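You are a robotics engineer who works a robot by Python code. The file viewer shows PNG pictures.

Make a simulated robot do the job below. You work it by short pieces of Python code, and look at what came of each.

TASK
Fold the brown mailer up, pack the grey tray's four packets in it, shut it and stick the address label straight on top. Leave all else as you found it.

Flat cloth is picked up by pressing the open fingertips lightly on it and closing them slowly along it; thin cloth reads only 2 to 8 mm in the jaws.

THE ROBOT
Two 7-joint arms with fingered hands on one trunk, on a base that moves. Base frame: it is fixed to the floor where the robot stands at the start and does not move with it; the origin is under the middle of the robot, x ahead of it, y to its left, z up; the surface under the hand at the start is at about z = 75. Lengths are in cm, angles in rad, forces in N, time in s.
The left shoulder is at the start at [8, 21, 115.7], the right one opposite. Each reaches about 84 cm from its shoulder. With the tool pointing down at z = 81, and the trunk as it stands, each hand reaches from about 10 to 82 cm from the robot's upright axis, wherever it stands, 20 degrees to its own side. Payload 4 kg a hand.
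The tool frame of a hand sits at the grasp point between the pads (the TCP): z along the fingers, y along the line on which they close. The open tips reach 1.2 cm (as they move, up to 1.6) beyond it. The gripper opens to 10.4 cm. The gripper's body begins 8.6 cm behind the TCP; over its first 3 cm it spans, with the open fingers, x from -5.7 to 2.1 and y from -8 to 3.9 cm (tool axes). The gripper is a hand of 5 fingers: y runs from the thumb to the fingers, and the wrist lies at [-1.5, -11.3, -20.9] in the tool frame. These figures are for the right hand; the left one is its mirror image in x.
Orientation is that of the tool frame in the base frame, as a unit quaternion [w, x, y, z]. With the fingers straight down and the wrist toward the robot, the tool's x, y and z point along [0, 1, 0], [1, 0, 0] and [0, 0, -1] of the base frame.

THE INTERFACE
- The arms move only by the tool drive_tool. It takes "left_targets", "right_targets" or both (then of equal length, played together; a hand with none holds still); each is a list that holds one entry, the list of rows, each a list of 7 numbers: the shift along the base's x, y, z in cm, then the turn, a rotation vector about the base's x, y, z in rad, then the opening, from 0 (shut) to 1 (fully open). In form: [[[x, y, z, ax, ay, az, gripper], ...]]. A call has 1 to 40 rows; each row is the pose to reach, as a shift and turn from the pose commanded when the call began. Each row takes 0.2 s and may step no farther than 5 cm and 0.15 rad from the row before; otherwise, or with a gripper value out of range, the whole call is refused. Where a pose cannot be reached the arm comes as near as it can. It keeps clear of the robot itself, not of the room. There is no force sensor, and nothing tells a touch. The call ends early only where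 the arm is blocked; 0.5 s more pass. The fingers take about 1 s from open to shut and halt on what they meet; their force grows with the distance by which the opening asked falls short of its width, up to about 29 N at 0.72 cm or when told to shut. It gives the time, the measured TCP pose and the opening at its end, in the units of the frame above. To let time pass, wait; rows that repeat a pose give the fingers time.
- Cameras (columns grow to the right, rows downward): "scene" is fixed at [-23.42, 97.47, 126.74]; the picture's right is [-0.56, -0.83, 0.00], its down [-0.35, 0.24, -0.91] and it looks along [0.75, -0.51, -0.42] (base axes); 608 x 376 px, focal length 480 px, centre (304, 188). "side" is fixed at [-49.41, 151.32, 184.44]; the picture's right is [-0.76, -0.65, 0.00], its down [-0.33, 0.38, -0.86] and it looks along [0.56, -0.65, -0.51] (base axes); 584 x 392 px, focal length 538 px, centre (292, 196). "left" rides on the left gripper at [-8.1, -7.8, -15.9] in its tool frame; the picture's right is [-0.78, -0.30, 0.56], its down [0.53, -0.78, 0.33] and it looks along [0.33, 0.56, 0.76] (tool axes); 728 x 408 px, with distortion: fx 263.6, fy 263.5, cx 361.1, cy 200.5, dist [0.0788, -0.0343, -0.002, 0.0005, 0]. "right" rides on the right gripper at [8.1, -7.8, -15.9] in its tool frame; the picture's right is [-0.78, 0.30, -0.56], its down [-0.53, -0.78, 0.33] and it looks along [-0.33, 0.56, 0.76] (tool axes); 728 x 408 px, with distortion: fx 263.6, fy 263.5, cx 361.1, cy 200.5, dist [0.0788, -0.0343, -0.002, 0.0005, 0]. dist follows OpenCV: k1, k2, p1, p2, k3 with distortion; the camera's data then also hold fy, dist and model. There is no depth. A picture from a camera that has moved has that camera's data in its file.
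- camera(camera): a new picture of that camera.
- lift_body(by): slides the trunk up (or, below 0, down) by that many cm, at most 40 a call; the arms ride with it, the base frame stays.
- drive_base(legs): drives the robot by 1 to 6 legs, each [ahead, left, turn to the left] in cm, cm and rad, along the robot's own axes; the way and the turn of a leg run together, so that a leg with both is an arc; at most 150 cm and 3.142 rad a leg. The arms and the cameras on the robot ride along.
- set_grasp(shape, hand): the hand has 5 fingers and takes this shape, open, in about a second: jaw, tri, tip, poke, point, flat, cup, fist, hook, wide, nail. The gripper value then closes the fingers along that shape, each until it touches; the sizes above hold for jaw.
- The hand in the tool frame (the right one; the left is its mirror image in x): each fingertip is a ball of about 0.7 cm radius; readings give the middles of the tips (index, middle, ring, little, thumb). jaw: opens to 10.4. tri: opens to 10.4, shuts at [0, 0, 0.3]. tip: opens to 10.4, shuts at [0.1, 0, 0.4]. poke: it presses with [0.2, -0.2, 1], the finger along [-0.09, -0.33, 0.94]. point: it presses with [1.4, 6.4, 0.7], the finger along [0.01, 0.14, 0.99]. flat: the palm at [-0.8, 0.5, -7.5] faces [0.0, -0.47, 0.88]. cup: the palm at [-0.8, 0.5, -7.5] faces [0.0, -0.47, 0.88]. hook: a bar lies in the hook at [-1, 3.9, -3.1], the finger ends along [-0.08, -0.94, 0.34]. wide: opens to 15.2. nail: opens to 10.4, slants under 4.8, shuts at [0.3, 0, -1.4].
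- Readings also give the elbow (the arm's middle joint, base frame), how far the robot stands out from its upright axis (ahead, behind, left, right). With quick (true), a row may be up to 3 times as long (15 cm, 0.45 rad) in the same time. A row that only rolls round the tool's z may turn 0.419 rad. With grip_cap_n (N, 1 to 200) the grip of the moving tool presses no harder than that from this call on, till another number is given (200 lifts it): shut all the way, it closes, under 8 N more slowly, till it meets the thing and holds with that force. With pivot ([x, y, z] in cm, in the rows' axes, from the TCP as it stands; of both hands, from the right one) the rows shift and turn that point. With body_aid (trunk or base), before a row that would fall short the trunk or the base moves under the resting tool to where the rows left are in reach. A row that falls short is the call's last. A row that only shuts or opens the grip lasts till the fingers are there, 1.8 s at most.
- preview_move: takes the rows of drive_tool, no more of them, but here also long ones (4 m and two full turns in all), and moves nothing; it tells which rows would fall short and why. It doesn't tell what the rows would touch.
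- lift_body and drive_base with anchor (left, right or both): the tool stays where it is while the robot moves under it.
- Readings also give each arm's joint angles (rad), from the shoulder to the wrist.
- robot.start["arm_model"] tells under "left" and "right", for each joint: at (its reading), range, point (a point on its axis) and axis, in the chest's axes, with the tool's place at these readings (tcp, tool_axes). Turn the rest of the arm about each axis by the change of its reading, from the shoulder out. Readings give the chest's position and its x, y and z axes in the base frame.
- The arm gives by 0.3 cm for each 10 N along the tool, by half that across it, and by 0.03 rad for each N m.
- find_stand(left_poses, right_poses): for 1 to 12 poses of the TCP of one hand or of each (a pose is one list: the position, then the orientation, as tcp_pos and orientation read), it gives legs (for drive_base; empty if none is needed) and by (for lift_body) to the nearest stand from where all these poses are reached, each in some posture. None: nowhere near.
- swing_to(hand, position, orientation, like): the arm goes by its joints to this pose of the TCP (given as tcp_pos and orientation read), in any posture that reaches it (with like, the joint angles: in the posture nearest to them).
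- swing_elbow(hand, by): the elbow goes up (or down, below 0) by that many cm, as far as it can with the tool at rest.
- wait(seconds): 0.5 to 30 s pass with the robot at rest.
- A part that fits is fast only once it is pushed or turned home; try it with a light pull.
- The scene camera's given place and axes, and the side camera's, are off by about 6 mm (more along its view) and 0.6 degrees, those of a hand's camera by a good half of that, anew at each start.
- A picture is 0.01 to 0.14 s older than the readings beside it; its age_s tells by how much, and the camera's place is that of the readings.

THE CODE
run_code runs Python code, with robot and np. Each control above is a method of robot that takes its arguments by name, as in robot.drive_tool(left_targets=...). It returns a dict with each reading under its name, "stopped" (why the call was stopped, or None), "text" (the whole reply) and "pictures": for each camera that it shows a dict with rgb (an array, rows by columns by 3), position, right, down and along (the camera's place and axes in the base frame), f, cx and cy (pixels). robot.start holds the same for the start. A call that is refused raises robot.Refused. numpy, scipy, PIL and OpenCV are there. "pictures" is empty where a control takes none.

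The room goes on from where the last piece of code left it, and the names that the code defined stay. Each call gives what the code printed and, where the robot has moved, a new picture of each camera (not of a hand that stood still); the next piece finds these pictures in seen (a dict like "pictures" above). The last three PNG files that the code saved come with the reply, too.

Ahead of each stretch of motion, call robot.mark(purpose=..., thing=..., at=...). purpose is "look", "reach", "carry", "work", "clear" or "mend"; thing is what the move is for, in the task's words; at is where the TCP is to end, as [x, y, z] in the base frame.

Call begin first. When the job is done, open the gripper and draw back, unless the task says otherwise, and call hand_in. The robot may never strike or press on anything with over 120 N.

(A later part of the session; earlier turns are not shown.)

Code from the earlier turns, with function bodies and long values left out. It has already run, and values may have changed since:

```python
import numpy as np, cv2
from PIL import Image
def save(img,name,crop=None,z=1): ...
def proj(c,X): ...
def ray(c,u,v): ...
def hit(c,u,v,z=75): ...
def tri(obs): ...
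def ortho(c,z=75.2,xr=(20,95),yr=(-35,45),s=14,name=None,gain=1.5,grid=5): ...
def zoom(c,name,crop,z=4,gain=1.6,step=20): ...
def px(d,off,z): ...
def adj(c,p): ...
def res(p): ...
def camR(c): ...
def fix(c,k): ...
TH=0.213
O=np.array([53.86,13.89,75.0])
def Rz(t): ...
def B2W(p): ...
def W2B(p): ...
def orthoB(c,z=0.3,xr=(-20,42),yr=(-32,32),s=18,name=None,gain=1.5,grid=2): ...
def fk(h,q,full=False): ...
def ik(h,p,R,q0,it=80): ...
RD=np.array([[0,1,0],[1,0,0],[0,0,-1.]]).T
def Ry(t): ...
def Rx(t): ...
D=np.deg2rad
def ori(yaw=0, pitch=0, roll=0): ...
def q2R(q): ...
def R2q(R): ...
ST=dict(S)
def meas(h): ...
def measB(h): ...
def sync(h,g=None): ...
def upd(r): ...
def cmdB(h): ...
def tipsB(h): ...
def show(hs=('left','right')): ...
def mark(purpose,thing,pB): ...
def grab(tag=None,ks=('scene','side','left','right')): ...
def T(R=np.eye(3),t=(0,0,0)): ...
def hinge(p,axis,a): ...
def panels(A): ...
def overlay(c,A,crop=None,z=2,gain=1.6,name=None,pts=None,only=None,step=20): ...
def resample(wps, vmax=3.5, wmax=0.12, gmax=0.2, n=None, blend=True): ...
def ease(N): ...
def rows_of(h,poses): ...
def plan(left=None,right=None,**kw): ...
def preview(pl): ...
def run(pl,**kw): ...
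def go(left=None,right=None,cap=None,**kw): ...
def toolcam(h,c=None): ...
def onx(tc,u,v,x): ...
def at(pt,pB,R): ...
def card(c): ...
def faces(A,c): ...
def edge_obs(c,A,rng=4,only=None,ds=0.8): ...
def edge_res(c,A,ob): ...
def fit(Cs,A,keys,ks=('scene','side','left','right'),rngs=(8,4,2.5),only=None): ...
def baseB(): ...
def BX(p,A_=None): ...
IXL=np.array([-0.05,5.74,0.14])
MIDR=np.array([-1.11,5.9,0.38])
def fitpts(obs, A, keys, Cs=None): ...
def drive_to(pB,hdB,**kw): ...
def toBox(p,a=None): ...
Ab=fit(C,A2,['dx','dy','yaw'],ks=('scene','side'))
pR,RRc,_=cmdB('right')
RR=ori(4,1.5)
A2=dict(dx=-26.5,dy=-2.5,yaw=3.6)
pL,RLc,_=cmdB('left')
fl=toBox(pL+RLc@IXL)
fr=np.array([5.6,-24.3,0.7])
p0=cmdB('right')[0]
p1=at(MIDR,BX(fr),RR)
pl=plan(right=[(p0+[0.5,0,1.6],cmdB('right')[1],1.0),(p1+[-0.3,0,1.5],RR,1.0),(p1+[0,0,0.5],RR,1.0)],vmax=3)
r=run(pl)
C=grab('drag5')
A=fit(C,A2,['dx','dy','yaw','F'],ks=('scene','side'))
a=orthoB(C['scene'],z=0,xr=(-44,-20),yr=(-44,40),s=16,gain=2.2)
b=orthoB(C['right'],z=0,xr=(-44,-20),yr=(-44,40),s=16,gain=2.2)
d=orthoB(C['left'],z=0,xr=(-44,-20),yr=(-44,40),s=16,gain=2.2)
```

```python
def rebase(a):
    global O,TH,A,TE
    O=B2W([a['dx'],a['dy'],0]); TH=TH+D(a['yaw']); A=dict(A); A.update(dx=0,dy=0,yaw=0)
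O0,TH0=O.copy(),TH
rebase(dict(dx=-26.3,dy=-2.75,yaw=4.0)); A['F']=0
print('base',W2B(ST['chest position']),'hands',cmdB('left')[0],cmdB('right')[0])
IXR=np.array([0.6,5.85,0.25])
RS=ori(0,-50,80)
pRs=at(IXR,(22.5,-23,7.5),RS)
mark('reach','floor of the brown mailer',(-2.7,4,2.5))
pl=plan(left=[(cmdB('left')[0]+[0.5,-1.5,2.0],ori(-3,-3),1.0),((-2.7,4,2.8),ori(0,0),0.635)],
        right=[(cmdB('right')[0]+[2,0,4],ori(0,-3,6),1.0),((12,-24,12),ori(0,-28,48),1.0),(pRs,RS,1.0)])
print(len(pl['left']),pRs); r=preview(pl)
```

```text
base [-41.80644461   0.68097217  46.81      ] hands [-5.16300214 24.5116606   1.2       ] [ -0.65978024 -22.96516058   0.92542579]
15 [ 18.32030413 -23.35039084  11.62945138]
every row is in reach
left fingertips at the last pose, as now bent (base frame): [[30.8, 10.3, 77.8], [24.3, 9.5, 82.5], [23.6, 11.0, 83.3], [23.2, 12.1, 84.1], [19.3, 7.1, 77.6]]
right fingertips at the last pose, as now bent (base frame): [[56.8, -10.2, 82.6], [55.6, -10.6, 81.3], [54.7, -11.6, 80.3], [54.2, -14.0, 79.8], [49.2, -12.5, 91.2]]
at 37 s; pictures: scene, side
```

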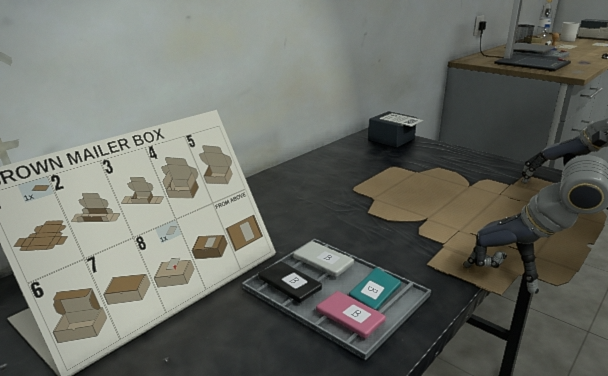

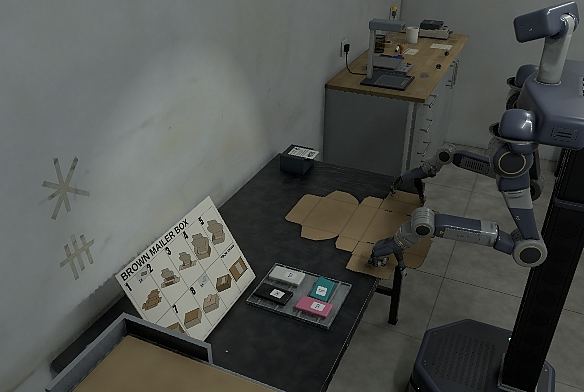

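```python
r=run(pl); show()
C=grab('pre_rock')
A=fit(C,A,['dx','dy','yaw'],ks=('scene','side'))
```

```text
left nail tcpB [-2.76  3.97  2.87] err [-0.06 -0.03  0.07] rot err [ 0.006 -0.001 -0.001] w 6.92
   tips tool [[-0.03, 2.14, -0.07], [1.0, -0.38, -5.26], [2.55, -0.7, -6.01], [3.62, -0.7, -6.65], [-0.12, -2.07, 0.03]]
   tips B [[-0.62, 3.94, 2.94], [-3.14, 4.95, 8.14], [-3.46, 6.49, 8.89], [-3.46, 7.56, 9.54], [-4.83, 3.86, 2.84]]
   q [-0.054, -0.087, -0.592, 1.806, -0.45, -1.216, 0.682] elbowB [-37.9  22.9  17.1]
right jaw tcpB [ 18.44 -23.49  11.49] err [ 0.12 -0.14 -0.14] rot err [-0.002  0.002  0.   ] w 9.44
   tips tool [[0.49, 5.87, 0.18], [-1.03, 5.89, 0.44], [-2.79, 6.04, 0.02], [-4.3, 5.65, -1.97], [0.01, -5.81, 0.11]]
   tips B [[22.55, -23.24, 7.28], [21.38, -23.25, 6.27], [20.2, -23.97, 5.09], [19.08, -26.19, 4.66], [14.71, -23.37, 15.94]]
   q [0.335, 0.948, 0.595, 0.422, 0.456, -1.621, 0.36] elbowB [-11.6 -27.2  27.8]
base [-42.2   0.9] -0.011 chest z 121.69 t 41.7
{'dx': -0.11, 'dy': 0.09, 'yaw': 0.25} {'scene': (205, 0.2), 'side': (223, 0.17)}
at 42 s; pictures: scene, right, left, side
```

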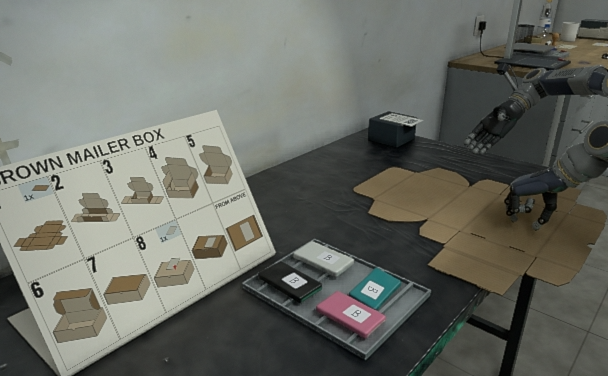

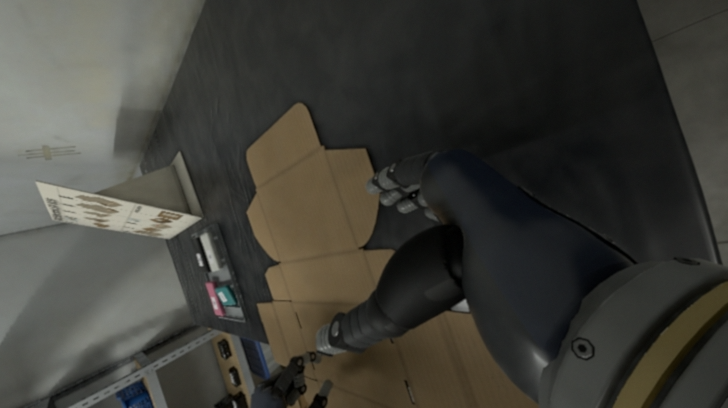

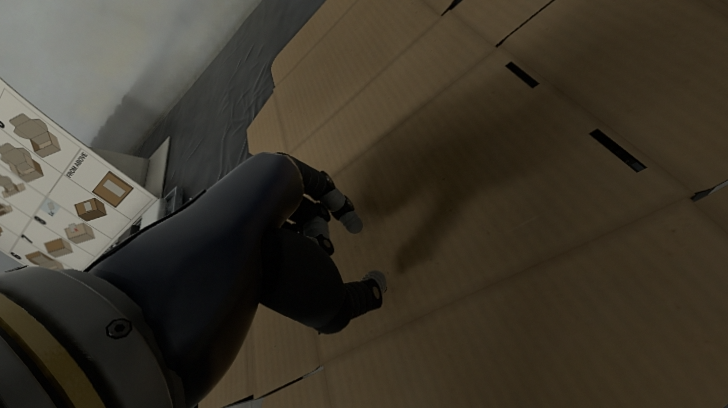

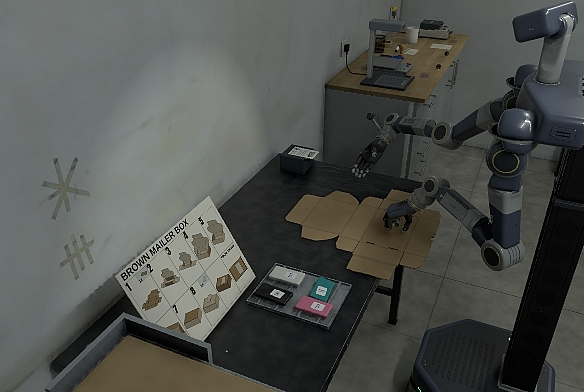

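```python
r=go(left=[((-2.7,4,1.7),ori(0,0),0.84)],gmax=0.1); show(['left'])
```

```text
left nail tcpB [-2.85  3.94  1.69] err [-0.15 -0.06 -0.01] rot err [ 0.006 -0.001 -0.001] w 8.91
   tips tool [[0.0, 5.07, 0.33], [0.96, -0.45, -4.75], [2.44, -0.66, -5.66], [3.65, -0.69, -6.46], [-0.01, -5.31, 0.33]]
   tips B [[2.22, 3.94, 1.36], [-3.3, 4.87, 6.44], [-3.51, 6.35, 7.36], [-3.54, 7.55, 8.17], [-8.16, 3.93, 1.36]]
   q [-0.052, -0.096, -0.588, 1.777, -0.459, -1.182, 0.695] elbowB [-38.2  23.   16.9]
base [-42.2   0.9] -0.011 chest z 121.69 t 45.0
at 45 s; pictures: scene, left, side
```

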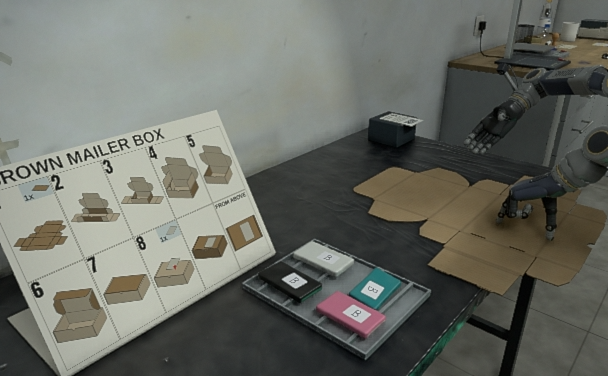

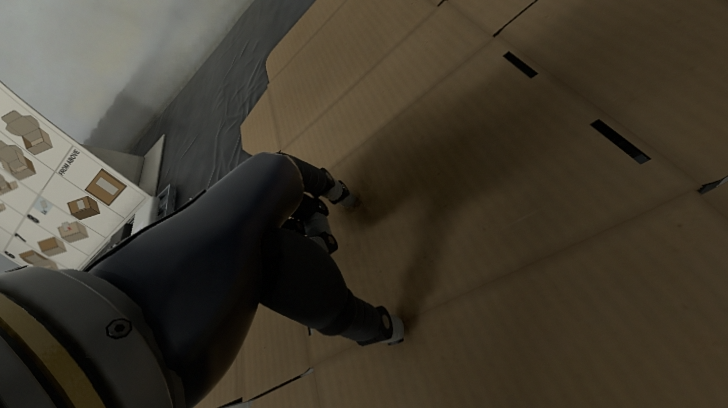

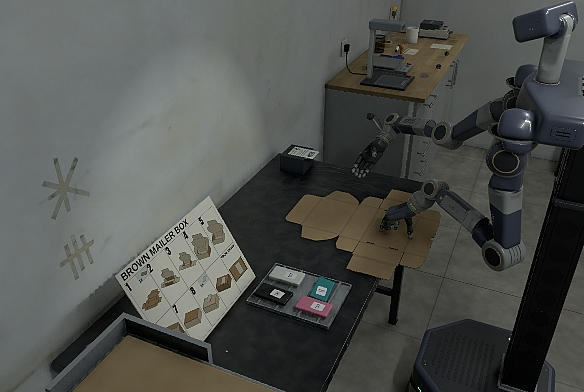

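```python
PV=np.array([-3.7,0,0.0]); pH=np.array([-1.45,4,0.97])
def rock(t): Rr=Ry(-D(t)); return (PV+Rr@(pH-PV),Rr@ori(0,0),0.84)
mark('work','brown mailer, rocked to raise its lid',rock(24)[0])
r=run({'left':[(pH+[-0.1,0,0.7],ori(0,0),0.84),rock(0)]+[rock(t) for t in(2,6,11,16,21,24)]}); show()
C=grab('rock')
def tilt(a,t):
    a=dict(a); d=PV-Ry(-D(t))@PV; a.update(tp=-t,dx=a['dx']+d[0],dz=d[2]); return a
At=tilt(A,23); At.update(K=-5,lid=-3)
At=fit(C,At,['dx','dy','dz','tp','yaw','K','lid'],ks=('scene','side','right'),rngs=(12,6,3))
overlay(C['scene'],At,(320,90,608,310),4,name='a.png')
_=overlay(C['right'],At,(150,0,500,408),2.5,name='b.png')
```

```text
left nail tcpB [-2.16  3.91  2.12] err [-0.12 -0.09  0.32] rot err [0.002 0.008 0.005] w 8.76
   tips tool [[0.0, 5.07, 0.33], [0.96, -0.45, -4.75], [2.51, -0.65, -5.54], [3.62, -0.75, -6.24], [0.08, -5.25, 0.27]]
   tips B [[2.62, 3.92, 3.84], [-4.47, 4.84, 6.3], [-4.98, 6.39, 6.95], [-5.36, 7.5, 7.55], [-6.87, 3.97, -0.22]]
   q [-0.082, -0.333, -0.578, 1.714, -1.124, -0.733, 1.168] elbowB [-44.7  23.6  19. ]
right jaw tcpB [ 18.22 -23.47  11.69] err [-0.1  -0.12  0.06] rot err [-0.001  0.001  0.001] w 9.44
   tips tool [[0.49, 5.87, 0.18], [-1.03, 5.89, 0.44], [-2.79, 6.04, 0.02], [-4.3, 5.65, -1.97], [0.01, -5.81, 0.11]]
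   tips B [[22.33, -23.2, 7.48], [21.16, -23.21, 6.47], [19.99, -23.94, 5.29], [18.86, -26.16, 4.86], [14.48, -23.36, 16.14]]
   q [0.337, 0.951, 0.595, 0.415, 0.454, -1.618, 0.36] elbowB [-11.6 -27.   27.9]
base [-42.2   0.9] -0.011 chest z 121.74 t 47.2
{'dx': -0.43, 'dy': 0.25, 'dz': 1.69, 'tp': -23.42, 'yaw': 0.26, 'K': -2.78, 'lid': 0.61} {'scene': (225, 0.24), 'side': (228, 0.13), 'right': (138, 0.75)}
at 47 s; pictures: scene, left, side, a.png, b.png
```

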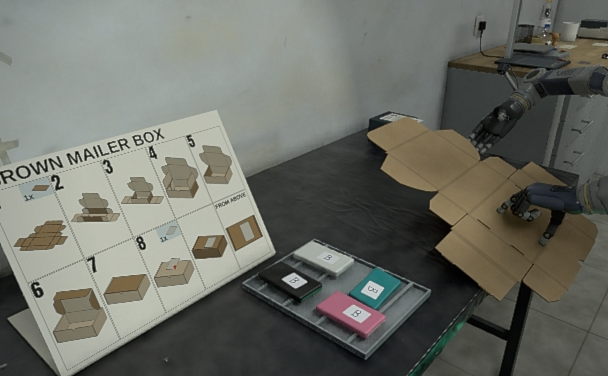

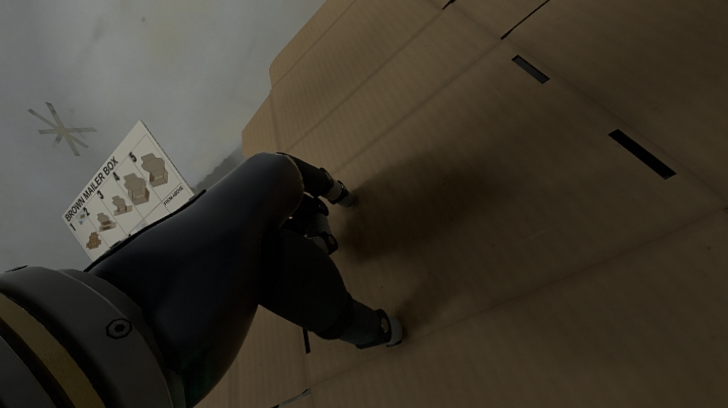

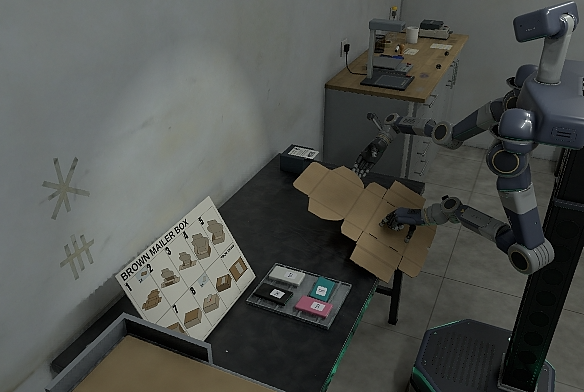

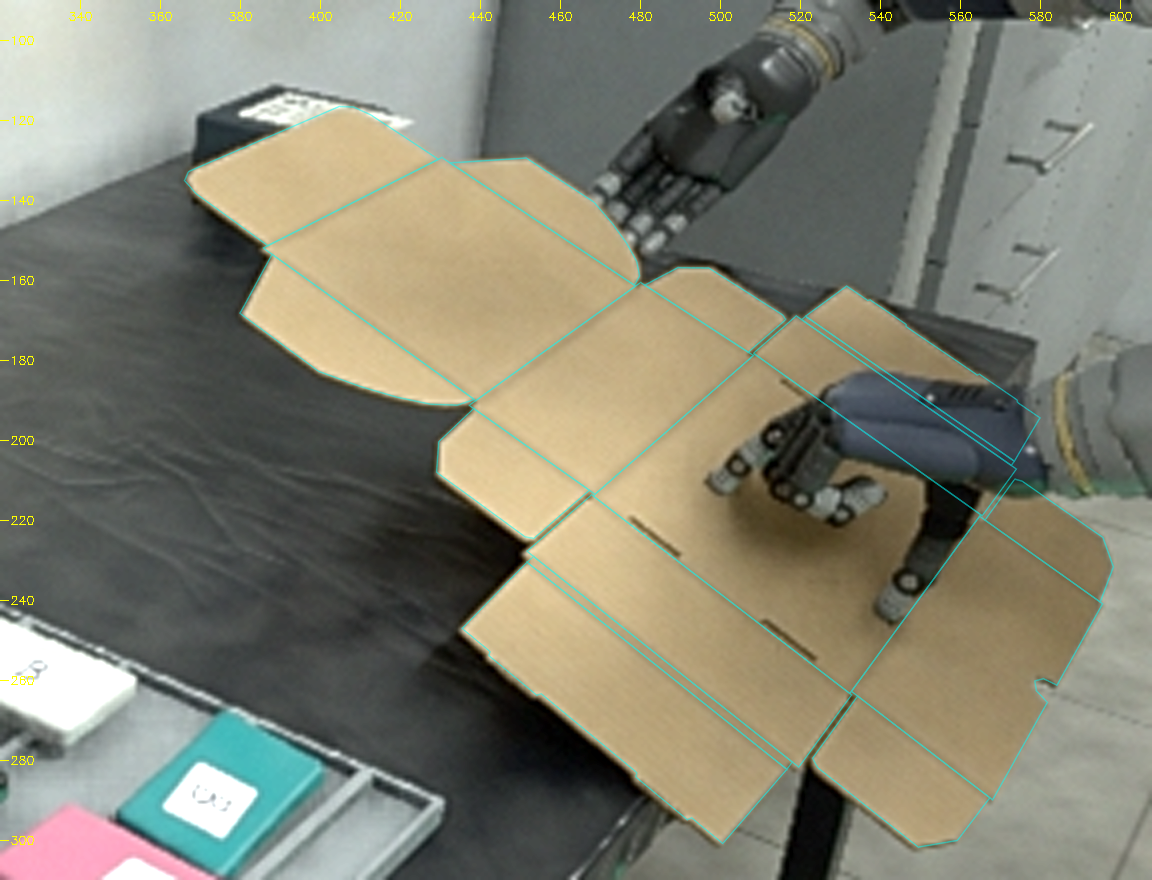

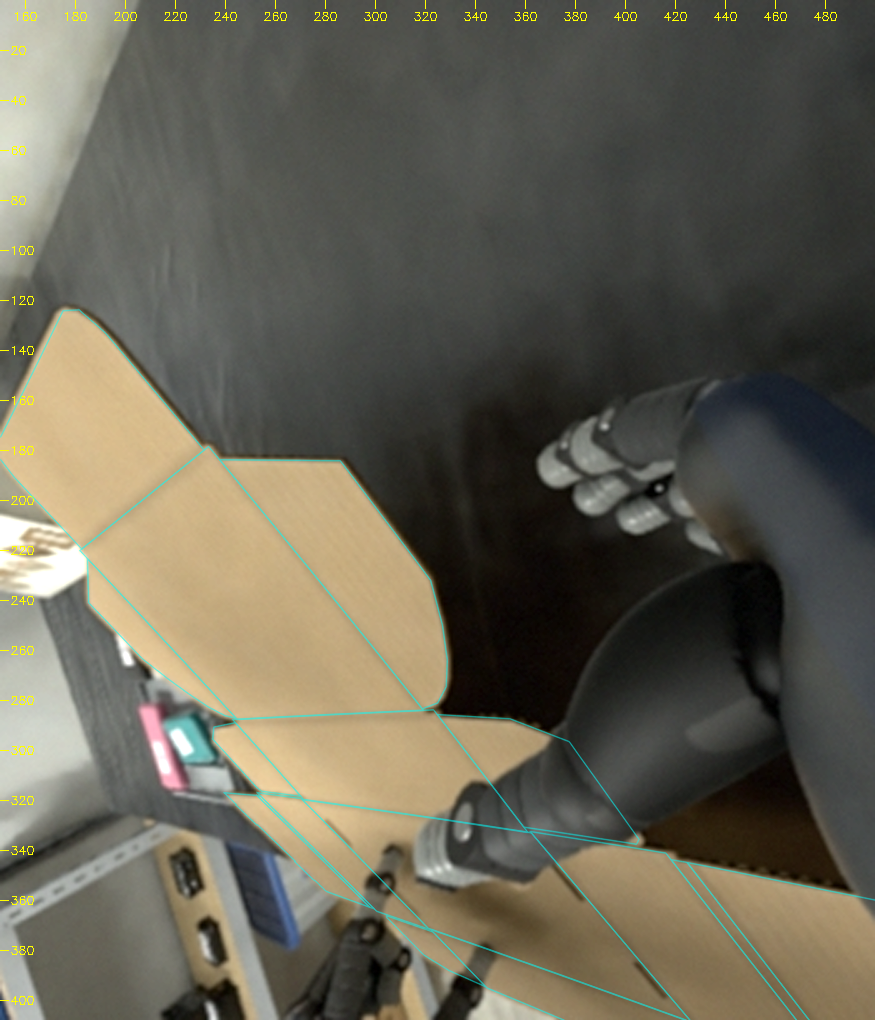

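```python
FING=np.array([[0.55,5.85,0.2],[-1.08,5.9,0.4],[-2.8,6.0,0.03]])
def side_R(rho,thr,dl=10): return Ry(D(rho))@Rz(D(thr))@Rx(D(90-dl))@RD
def lidpush(phi,tau,rho,thr,y=-13.5,rad=15.2):
    c=PV+Ry(-D(tau))@(np.array([7.6,0,0.15])-PV); u=np.array([np.cos(D(phi)),0,np.sin(D(phi))]); n=np.array([-u[2],0,u[0]])
    R=side_R(rho,thr); f=FING@R.T; lead=(f@n).max()-f[1]@n
    m=c+u*rad-n*(0.85+lead); m[1]=y
    return (m-f[1],R,1.0)
Rr=[lidpush(14,24,47,2,-21),lidpush(15,24,45,4,-17.5),lidpush(16,24,43,6,-14.5),lidpush(20,24,42,7)]
Ll=[rock(24)]*4
for phi,tau in[(25,22),(32,17),(40,11),(48,5),(56,1),(65,0),(74,0),(83,0),(92,0),(100,0),(106,0),(109,0)]:
    s=(phi-20)/89; Rr.append(lidpush(phi,tau,42-47*s,7+7*s))
    p,R,g=rock(tau); Ll.append((p-[0,0,0.12*min(1,(24-tau)/24)],R,g))
pl={'left':Ll,'right':Rr}
print([np.round(p[0],1).tolist() for p in Rr]); r=preview(pl)
```

```text
[[18.5, -21.4, 11.8], [18.3, -18.1, 12.0], [18.2, -15.3, 12.1], [17.8, -14.4, 13.1], [17.4, -14.5, 13.9], [16.7, -14.5, 14.5], [15.6, -14.6, 15.0], [14.1, -14.6, 15.2], [12.2, -14.7, 15.6], [9.9, -14.8, 16.3], [7.4, -14.9, 16.9], [4.8, -14.9, 17.1], [2.3, -15.0, 16.9], [0.1, -15.1, 16.4], [-1.4, -15.1, 15.8], [-2.2, -15.1, 15.5]]
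every row is in reach
left fingertips at the last pose, as now bent (base frame): [[31.1, 10.5, 75.5], [25.5, 9.9, 80.6], [24.8, 11.3, 81.4], [24.4, 12.3, 82.1], [21.2, 7.7, 75.6]]
right fingertips at the last pose, as now bent (base frame): [[35.7, -6.3, 91.5], [36.0, -6.3, 89.8], [36.5, -6.8, 88.3], [37.3, -8.8, 87.1], [25.8, -12.3, 90.0]]
at 49 s; pictures: scene, side
```

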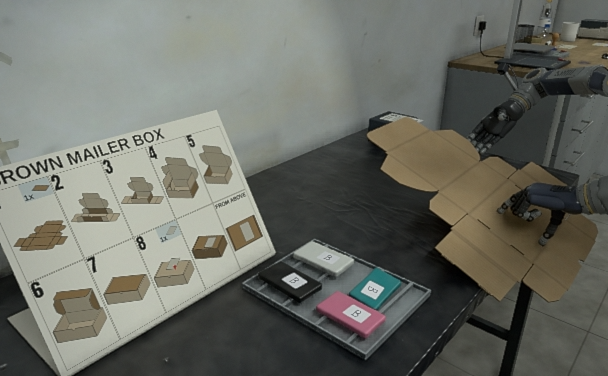

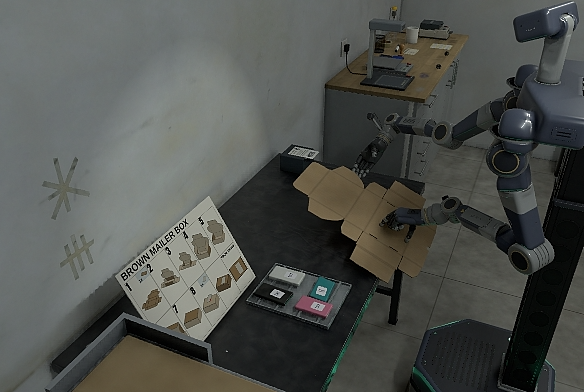

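```python
mark('work','back wall of the brown mailer',Rr[-1][0])
r=run({h:v[:10] for h,v in pl.items()}); show()
C=grab('back65')
At=dict(A); At.update(K=58,lid=5,flR=5)
At=fit(C,At,['dx','dy','yaw','K','lid','flR'],ks=('scene','side'),rngs=(14,8,4,3))
overlay(C['scene'],At,(320,60,608,310),4,name='a.png')
_=overlay(C['right'],At,(100,0,500,408),2.5,name='b.png')
```

```text
left nail tcpB [-1.39  3.82  1.52] err [ 0.06 -0.18  0.67] rot err [ 0.001 -0.014 -0.005] w 8.47
   tips tool [[-0.01, 4.74, 0.37], [0.96, -0.34, -4.89], [2.47, -0.72, -5.66], [3.61, -0.79, -6.29], [0.01, -4.95, 0.38]]
   tips B [[3.36, 3.78, 1.22], [-1.79, 4.77, 6.41], [-2.18, 6.28, 7.17], [-2.25, 7.42, 7.8], [-6.33, 3.85, 1.07]]
   q [-0.04, -0.065, -0.583, 1.737, -0.438, -1.148, 0.686] elbowB [-37.   22.9  17. ]
right jaw tcpB [  9.77 -14.75  16.62] err [-0.14  0.03  0.28] rot err [-0.006 -0.002 -0.006] w 9.46
   tips tool [[0.48, 5.09, 0.45], [-1.03, 5.89, 0.44], [-2.79, 6.04, 0.02], [-4.3, 5.65, -1.97], [0.02, -5.97, 0.08]]
   tips B [[14.56, -13.34, 15.46], [14.89, -13.47, 13.79], [14.64, -14.16, 12.13], [14.29, -16.42, 11.05], [4.17, -15.72, 18.46]]
   q [-0.079, 0.543, 0.834, 1.145, 0.881, -1.806, 0.077] elbowB [-19.6 -17.9  20.3]
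base [-42.2   0.9] -0.011 chest z 121.63 t 52.0
{'dx': -0.01, 'dy': 0.09, 'yaw': 0.46, 'K': 63.72, 'lid': 7.1, 'flR': 6.36} {'scene': (203, 0.38), 'side': (217, 0.26)}
at 52 s; pictures: scene, right, left, side, a.png, b.png
```

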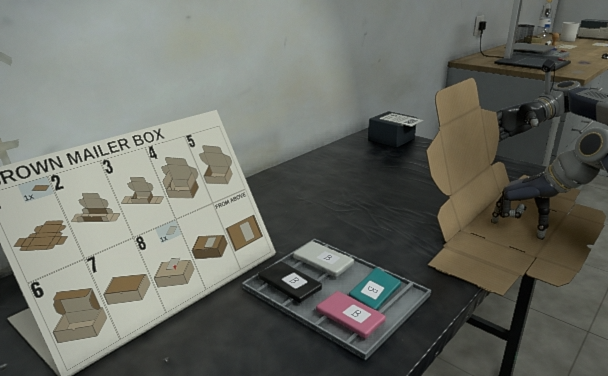

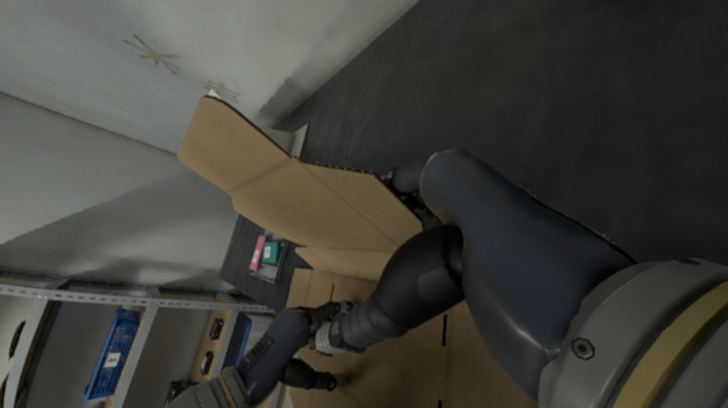

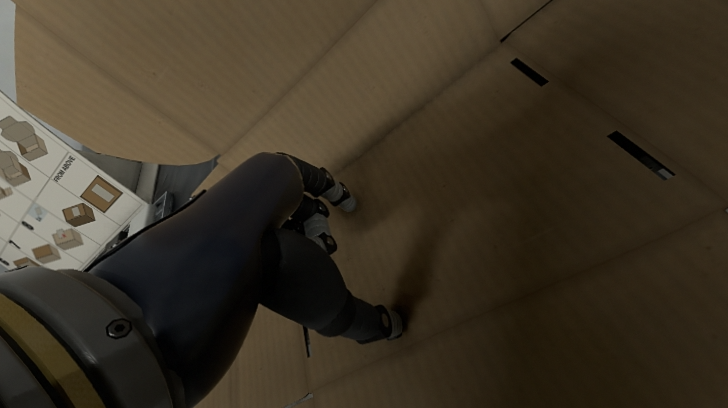

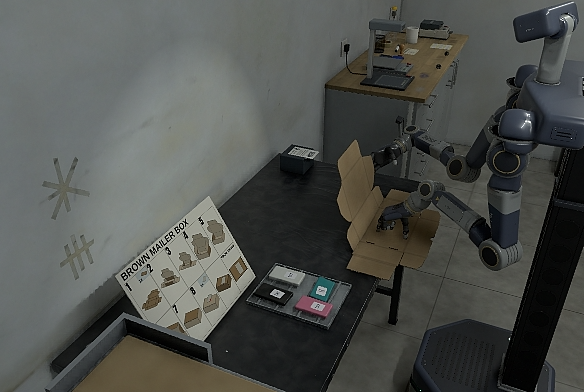

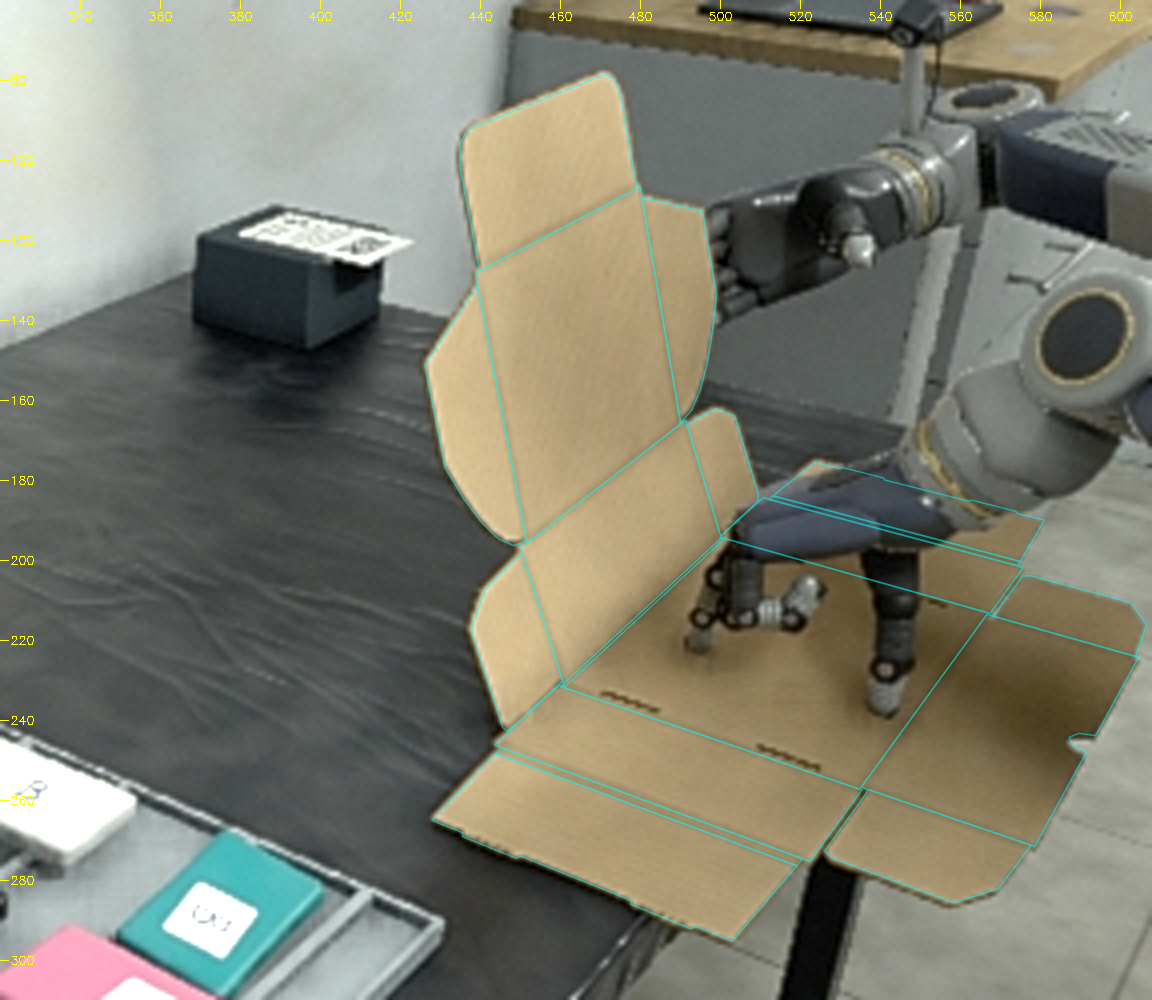

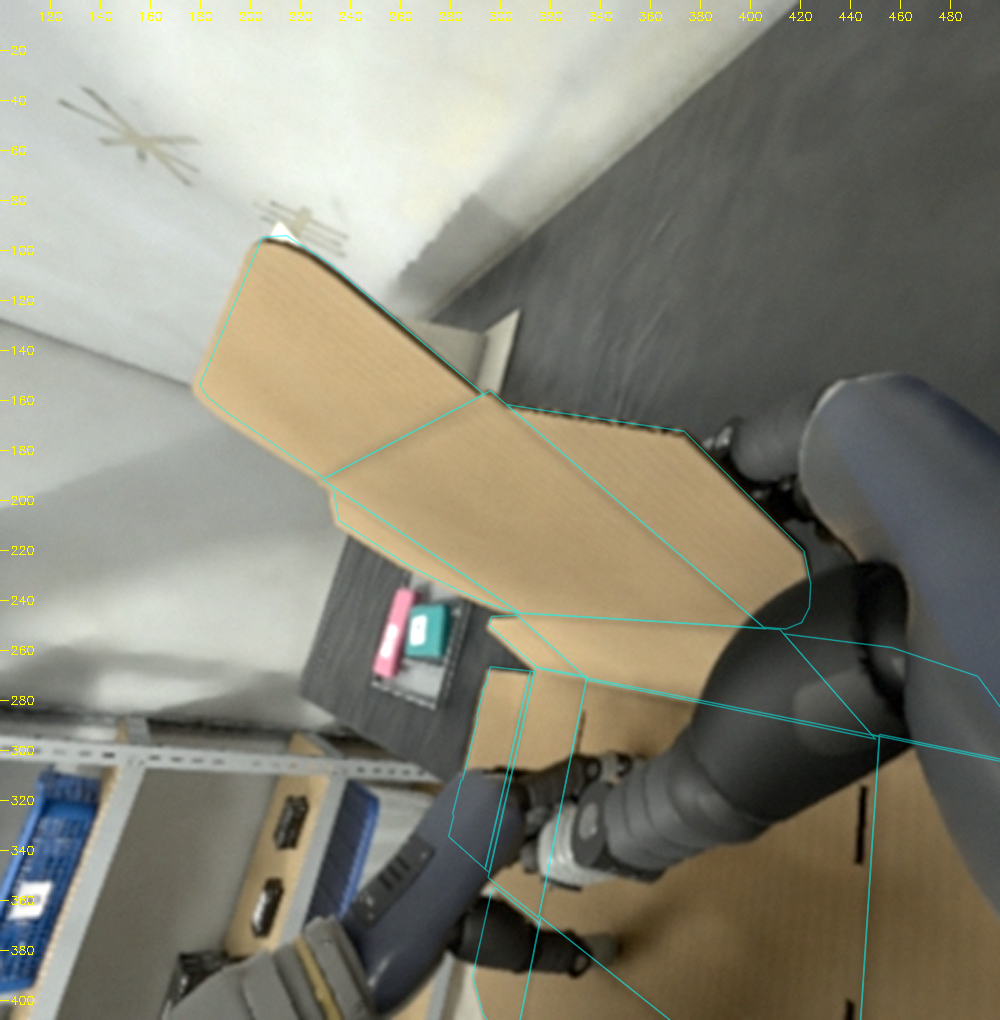

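```python
Lh=cmdB('left'); Lh=(Lh[0]+[0,0,0.15],Lh[1],Lh[2])
r=run({'left':[Lh]*6,'right':pl['right'][10:]}); show()
C=grab('back109')
At.update(K=106,lid=7)
At=fit(C,At,['dx','dy','yaw','K','lid','flR'],ks=('scene','side'),rngs=(14,8,4,3))
_=overlay(C['scene'],At,(380,60,608,310),4,name='a.png')
```

```text
left nail tcpB [-1.4   4.03  1.31] err [0.05 0.03 0.31] rot err [ 0.001 -0.004 -0.002] w 8.87
   tips tool [[-0.09, 4.64, 0.4], [0.95, -0.35, -5.42], [2.5, -0.6, -6.12], [3.72, -0.58, -6.67], [0.01, -4.95, 0.38]]
   tips B [[3.24, 3.93, 0.93], [-1.77, 4.97, 6.73], [-2.02, 6.52, 7.43], [-2.0, 7.74, 7.98], [-6.35, 4.05, 0.91]]
   q [-0.038, -0.056, -0.583, 1.735, -0.426, -1.162, 0.684] elbowB [-36.9  22.6  16.9]
right jaw tcpB [ -2.15 -15.08  15.6 ] err [0.01 0.05 0.12] rot err [ 0.002 -0.001 -0.004] w 9.47
   tips tool [[0.6, 5.96, 0.18], [-1.03, 5.89, 0.44], [-2.6, 6.02, -0.04], [-4.3, 5.65, -1.97], [0.03, -5.86, 0.09]]
   tips B [[3.5, -13.39, 16.66], [3.58, -13.43, 15.02], [4.02, -14.12, 13.58], [4.3, -16.34, 12.26], [-7.84, -16.38, 15.11]]
   q [-0.232, 0.155, 0.953, 1.429, 1.321, -1.857, -0.272] elbowB [-30.5 -18.3  16.8]
base [-42.2   0.9] -0.011 chest z 121.64 t 55.9
{'dx': -0.58, 'dy': 0.05, 'yaw': -2.2, 'K': 98.17, 'lid': 8.8, 'flR': 7.52} {'scene': (204, 0.26), 'side': (230, 0.29)}
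at 56 s; pictures: scene, right, side, a.png
```

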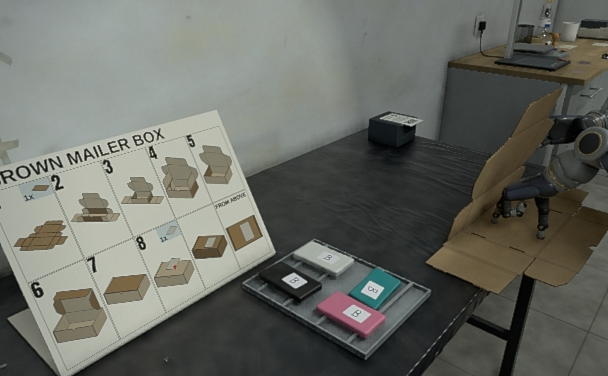

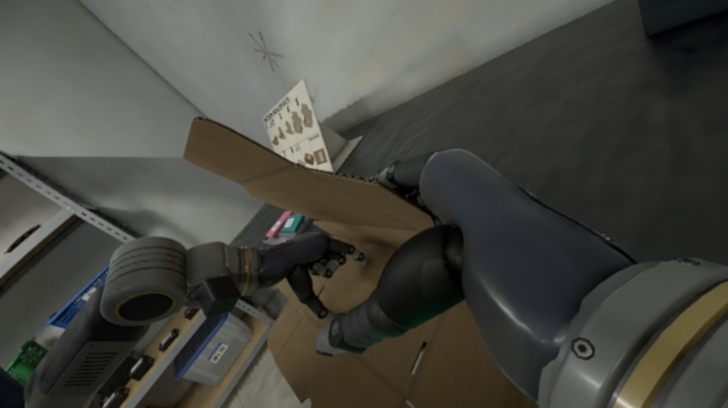

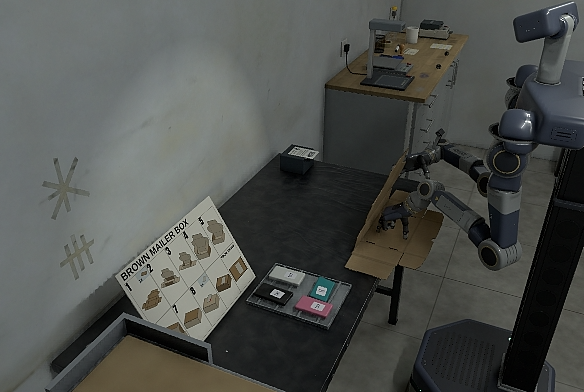

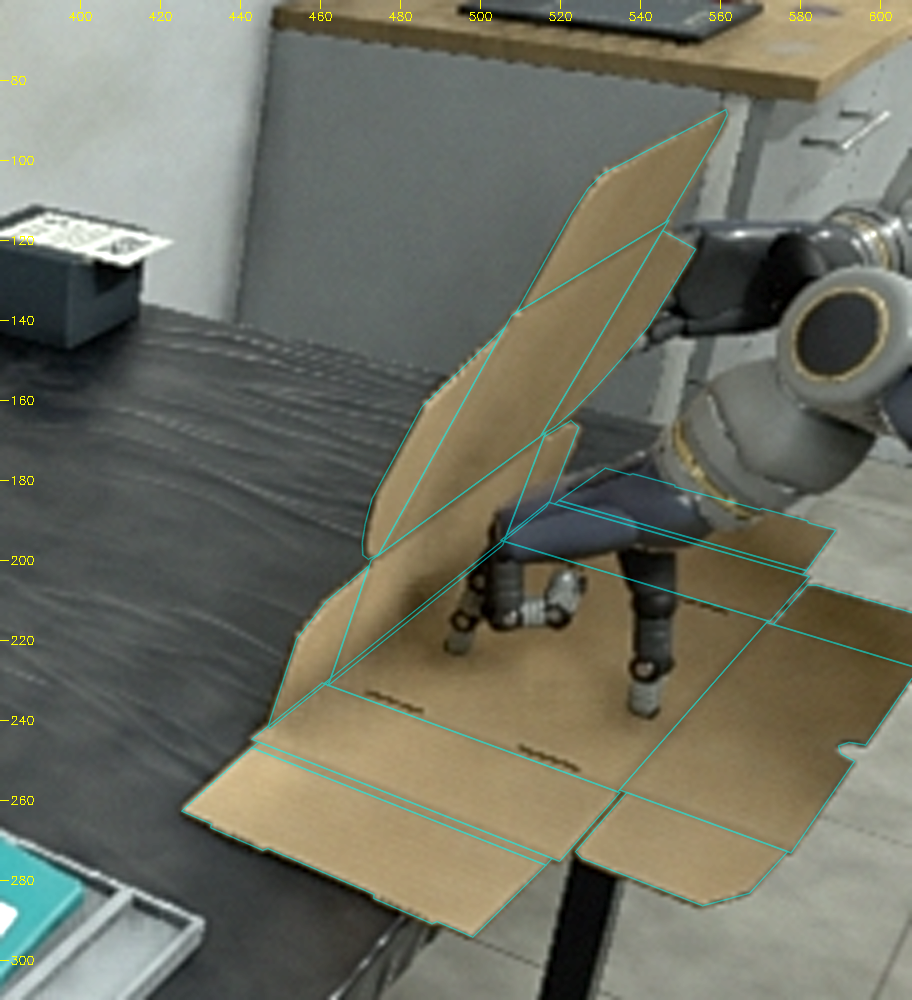

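```python
Lh=cmdB('left'); Lh=(Lh[0]-[0,0,0.3],Lh[1],Lh[2])
Rr=[cmdB('right'),lidpush(113,0,-6,14),lidpush(117,0,-7,14)]
r=run({'left':[Lh]*3,'right':Rr})
C=grab('back117',('scene','side')); At.update(K=105); At=fit(C,At,['dx','dy','yaw','K','lid','flR'],ks=('scene','side'),rngs=(14,8,4,3))
Rr=[lidpush(p,0,rh,14) for p,rh in[(112,-6),(103,-3),(94,0),(85,3),(78,5)]]
mark('clear','back wall of the brown mailer',Rr[-1][0])
r=run({'right':Rr}); show()
C=grab('backrest'); At.update(K=87,lid=0,flR=0); At=fit(C,At,['dx','dy','yaw','K','lid','flR'],ks=('scene','side'),rngs=(14,8,4,3))
_=overlay(C['scene'],At,(380,60,608,310),4,name='a.png')
```

```text
{'dx': -0.64, 'dy': 0.03, 'yaw': -2.49, 'K': 106.54, 'lid': 7.44, 'flR': 7.49} {'scene': (201, 0.29), 'side': (276, 0.28)}
left nail tcpB [-1.27  3.92  1.35] err [ 0.18 -0.08  0.65] rot err [-0.002 -0.004 -0.001] w 8.53
   tips tool [[0.0, 4.7, 0.35], [0.94, -0.37, -5.17], [2.5, -0.71, -5.92], [3.67, -0.8, -6.55], [0.06, -4.91, 0.35]]
   tips B [[3.43, 3.91, 1.02], [-1.66, 4.87, 6.52], [-2.0, 6.43, 7.26], [-2.1, 7.6, 7.89], [-6.18, 3.98, 0.98]]
   q [-0.038, -0.054, -0.581, 1.73, -0.424, -1.159, 0.686] elbowB [-36.9  22.9  17. ]
right jaw tcpB [  6.4  -15.12  16.46] err [0.1  0.01 0.05] rot err [-0.  0. -0.] w 9.4
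   tips tool [[0.62, 5.8, 0.2], [-1.03, 5.89, 0.44], [-2.75, 5.85, -0.03], [-4.28, 5.58, -1.77], [0.03, -5.86, 0.09]]
   tips B [[11.98, -13.42, 16.55], [11.94, -13.45, 14.88], [11.94, -14.2, 13.26], [12.05, -16.18, 12.04], [0.71, -16.44, 16.97]]
   q [-0.094, 0.468, 0.883, 1.189, 1.011, -1.871, -0.152] elbowB [-21.7 -17.6  19.3]
base [-42.2   0.9] -0.011 chest z 121.69 t 60.8
{'dx': -0.65, 'dy': 0.02, 'yaw': -2.57, 'K': 72.29, 'lid': 3.2, 'flR': 3.69} {'scene': (200, 0.23), 'side': (216, 0.2)}
at 61 s; pictures: scene, right, side, a.png
```

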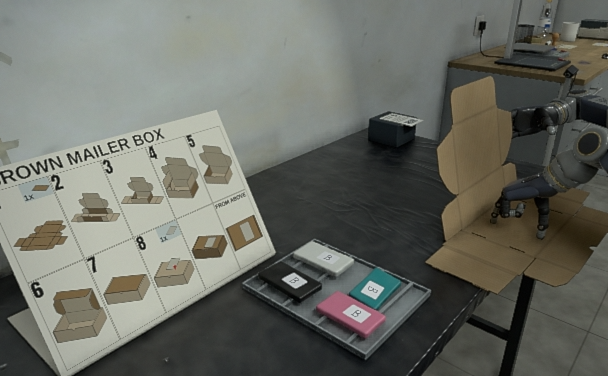

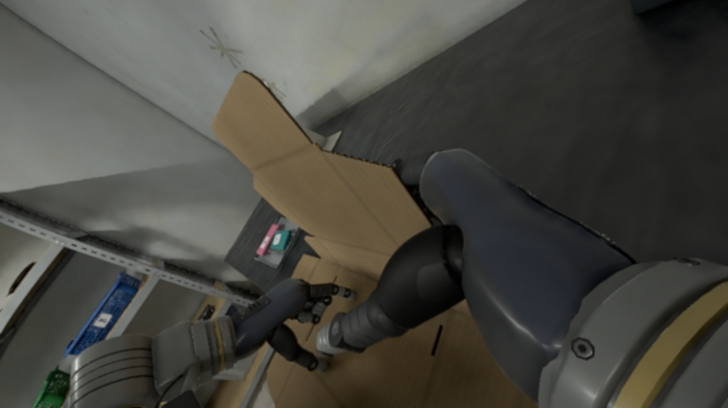

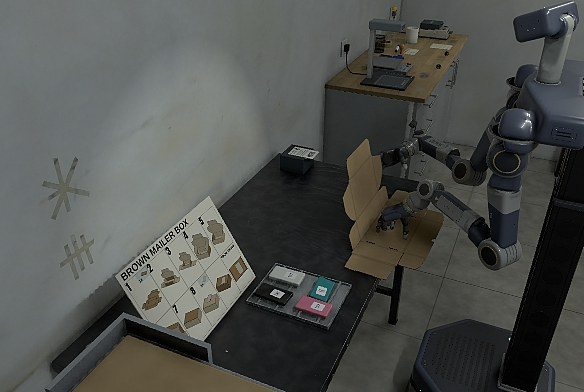

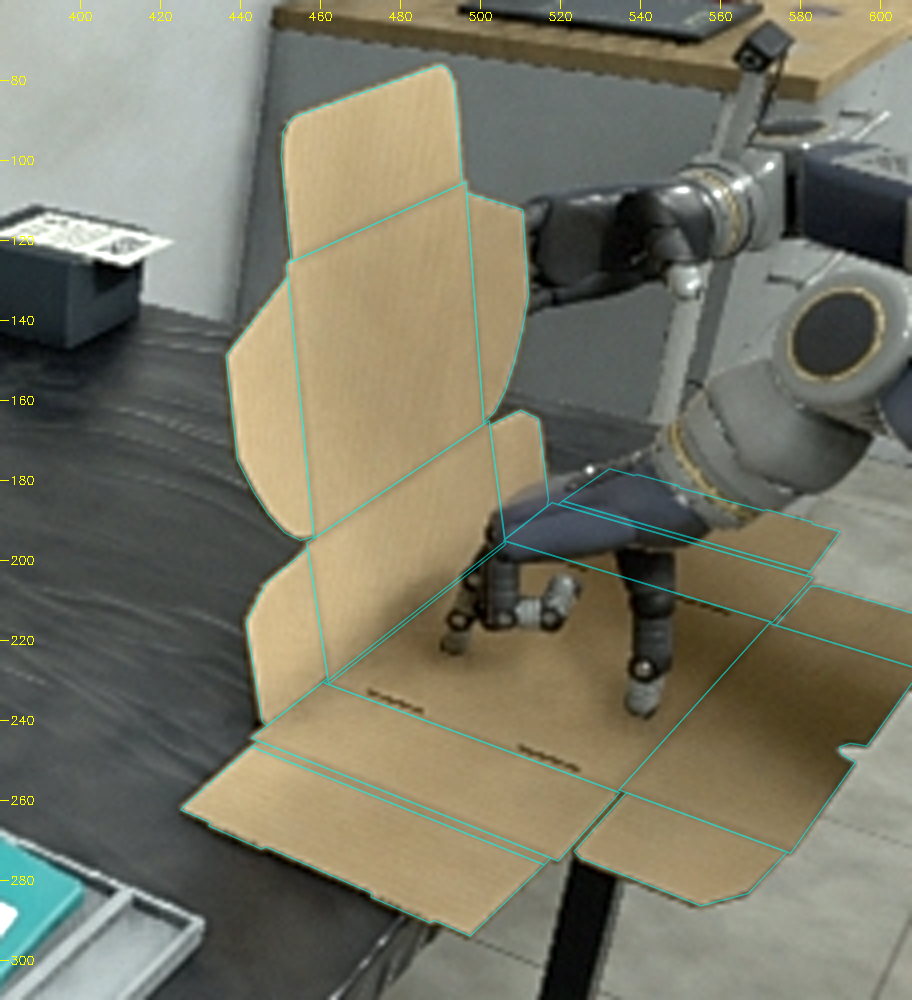

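```python
Rr=[lidpush(p,0,rh,th) for p,rh,th in[(72,9,13),(65,14,12),(59,18,11)]]
mark('clear','back wall of the brown mailer',Rr[-1][0])
r=run({'right':Rr}); show(['right'])
C=grab('backrest2'); At.update(K=65,lid=0,flR=0); At=fit(C,At,['dx','dy','yaw','K','lid','flR'],ks=('scene','side'),rngs=(14,8,4,3))
_=overlay(C['right'],At,(100,0,500,408),2.5,name='a.png')
```

```text
right jaw tcpB [ 11.29 -14.83  15.35] err [-0.11 -0.   -0.02] rot err [ 0.003  0.001 -0.001] w 9.52
   tips tool [[0.57, 5.88, 0.27], [-1.03, 5.89, 0.44], [-2.75, 5.85, -0.03], [-4.31, 5.65, -1.9], [0.03, -5.86, 0.09]]
   tips B [[16.88, -13.35, 14.08], [16.41, -13.45, 12.54], [16.01, -14.2, 10.97], [15.83, -16.31, 9.75], [5.81, -15.86, 17.15]]
   q [-0.033, 0.597, 0.82, 1.016, 0.845, -1.778, 0.01] elbowB [-18.4 -18.7  21.1]
base [-42.2   0.9] -0.011 chest z 121.69 t 62.1
{'dx': -0.67, 'dy': 0.04, 'yaw': -2.58, 'K': 57.46, 'lid': 1.67, 'flR': 2.01} {'scene': (197, 0.17), 'side': (223, 0.19)}
at 62 s; pictures: scene, right, left, side, a.png
```

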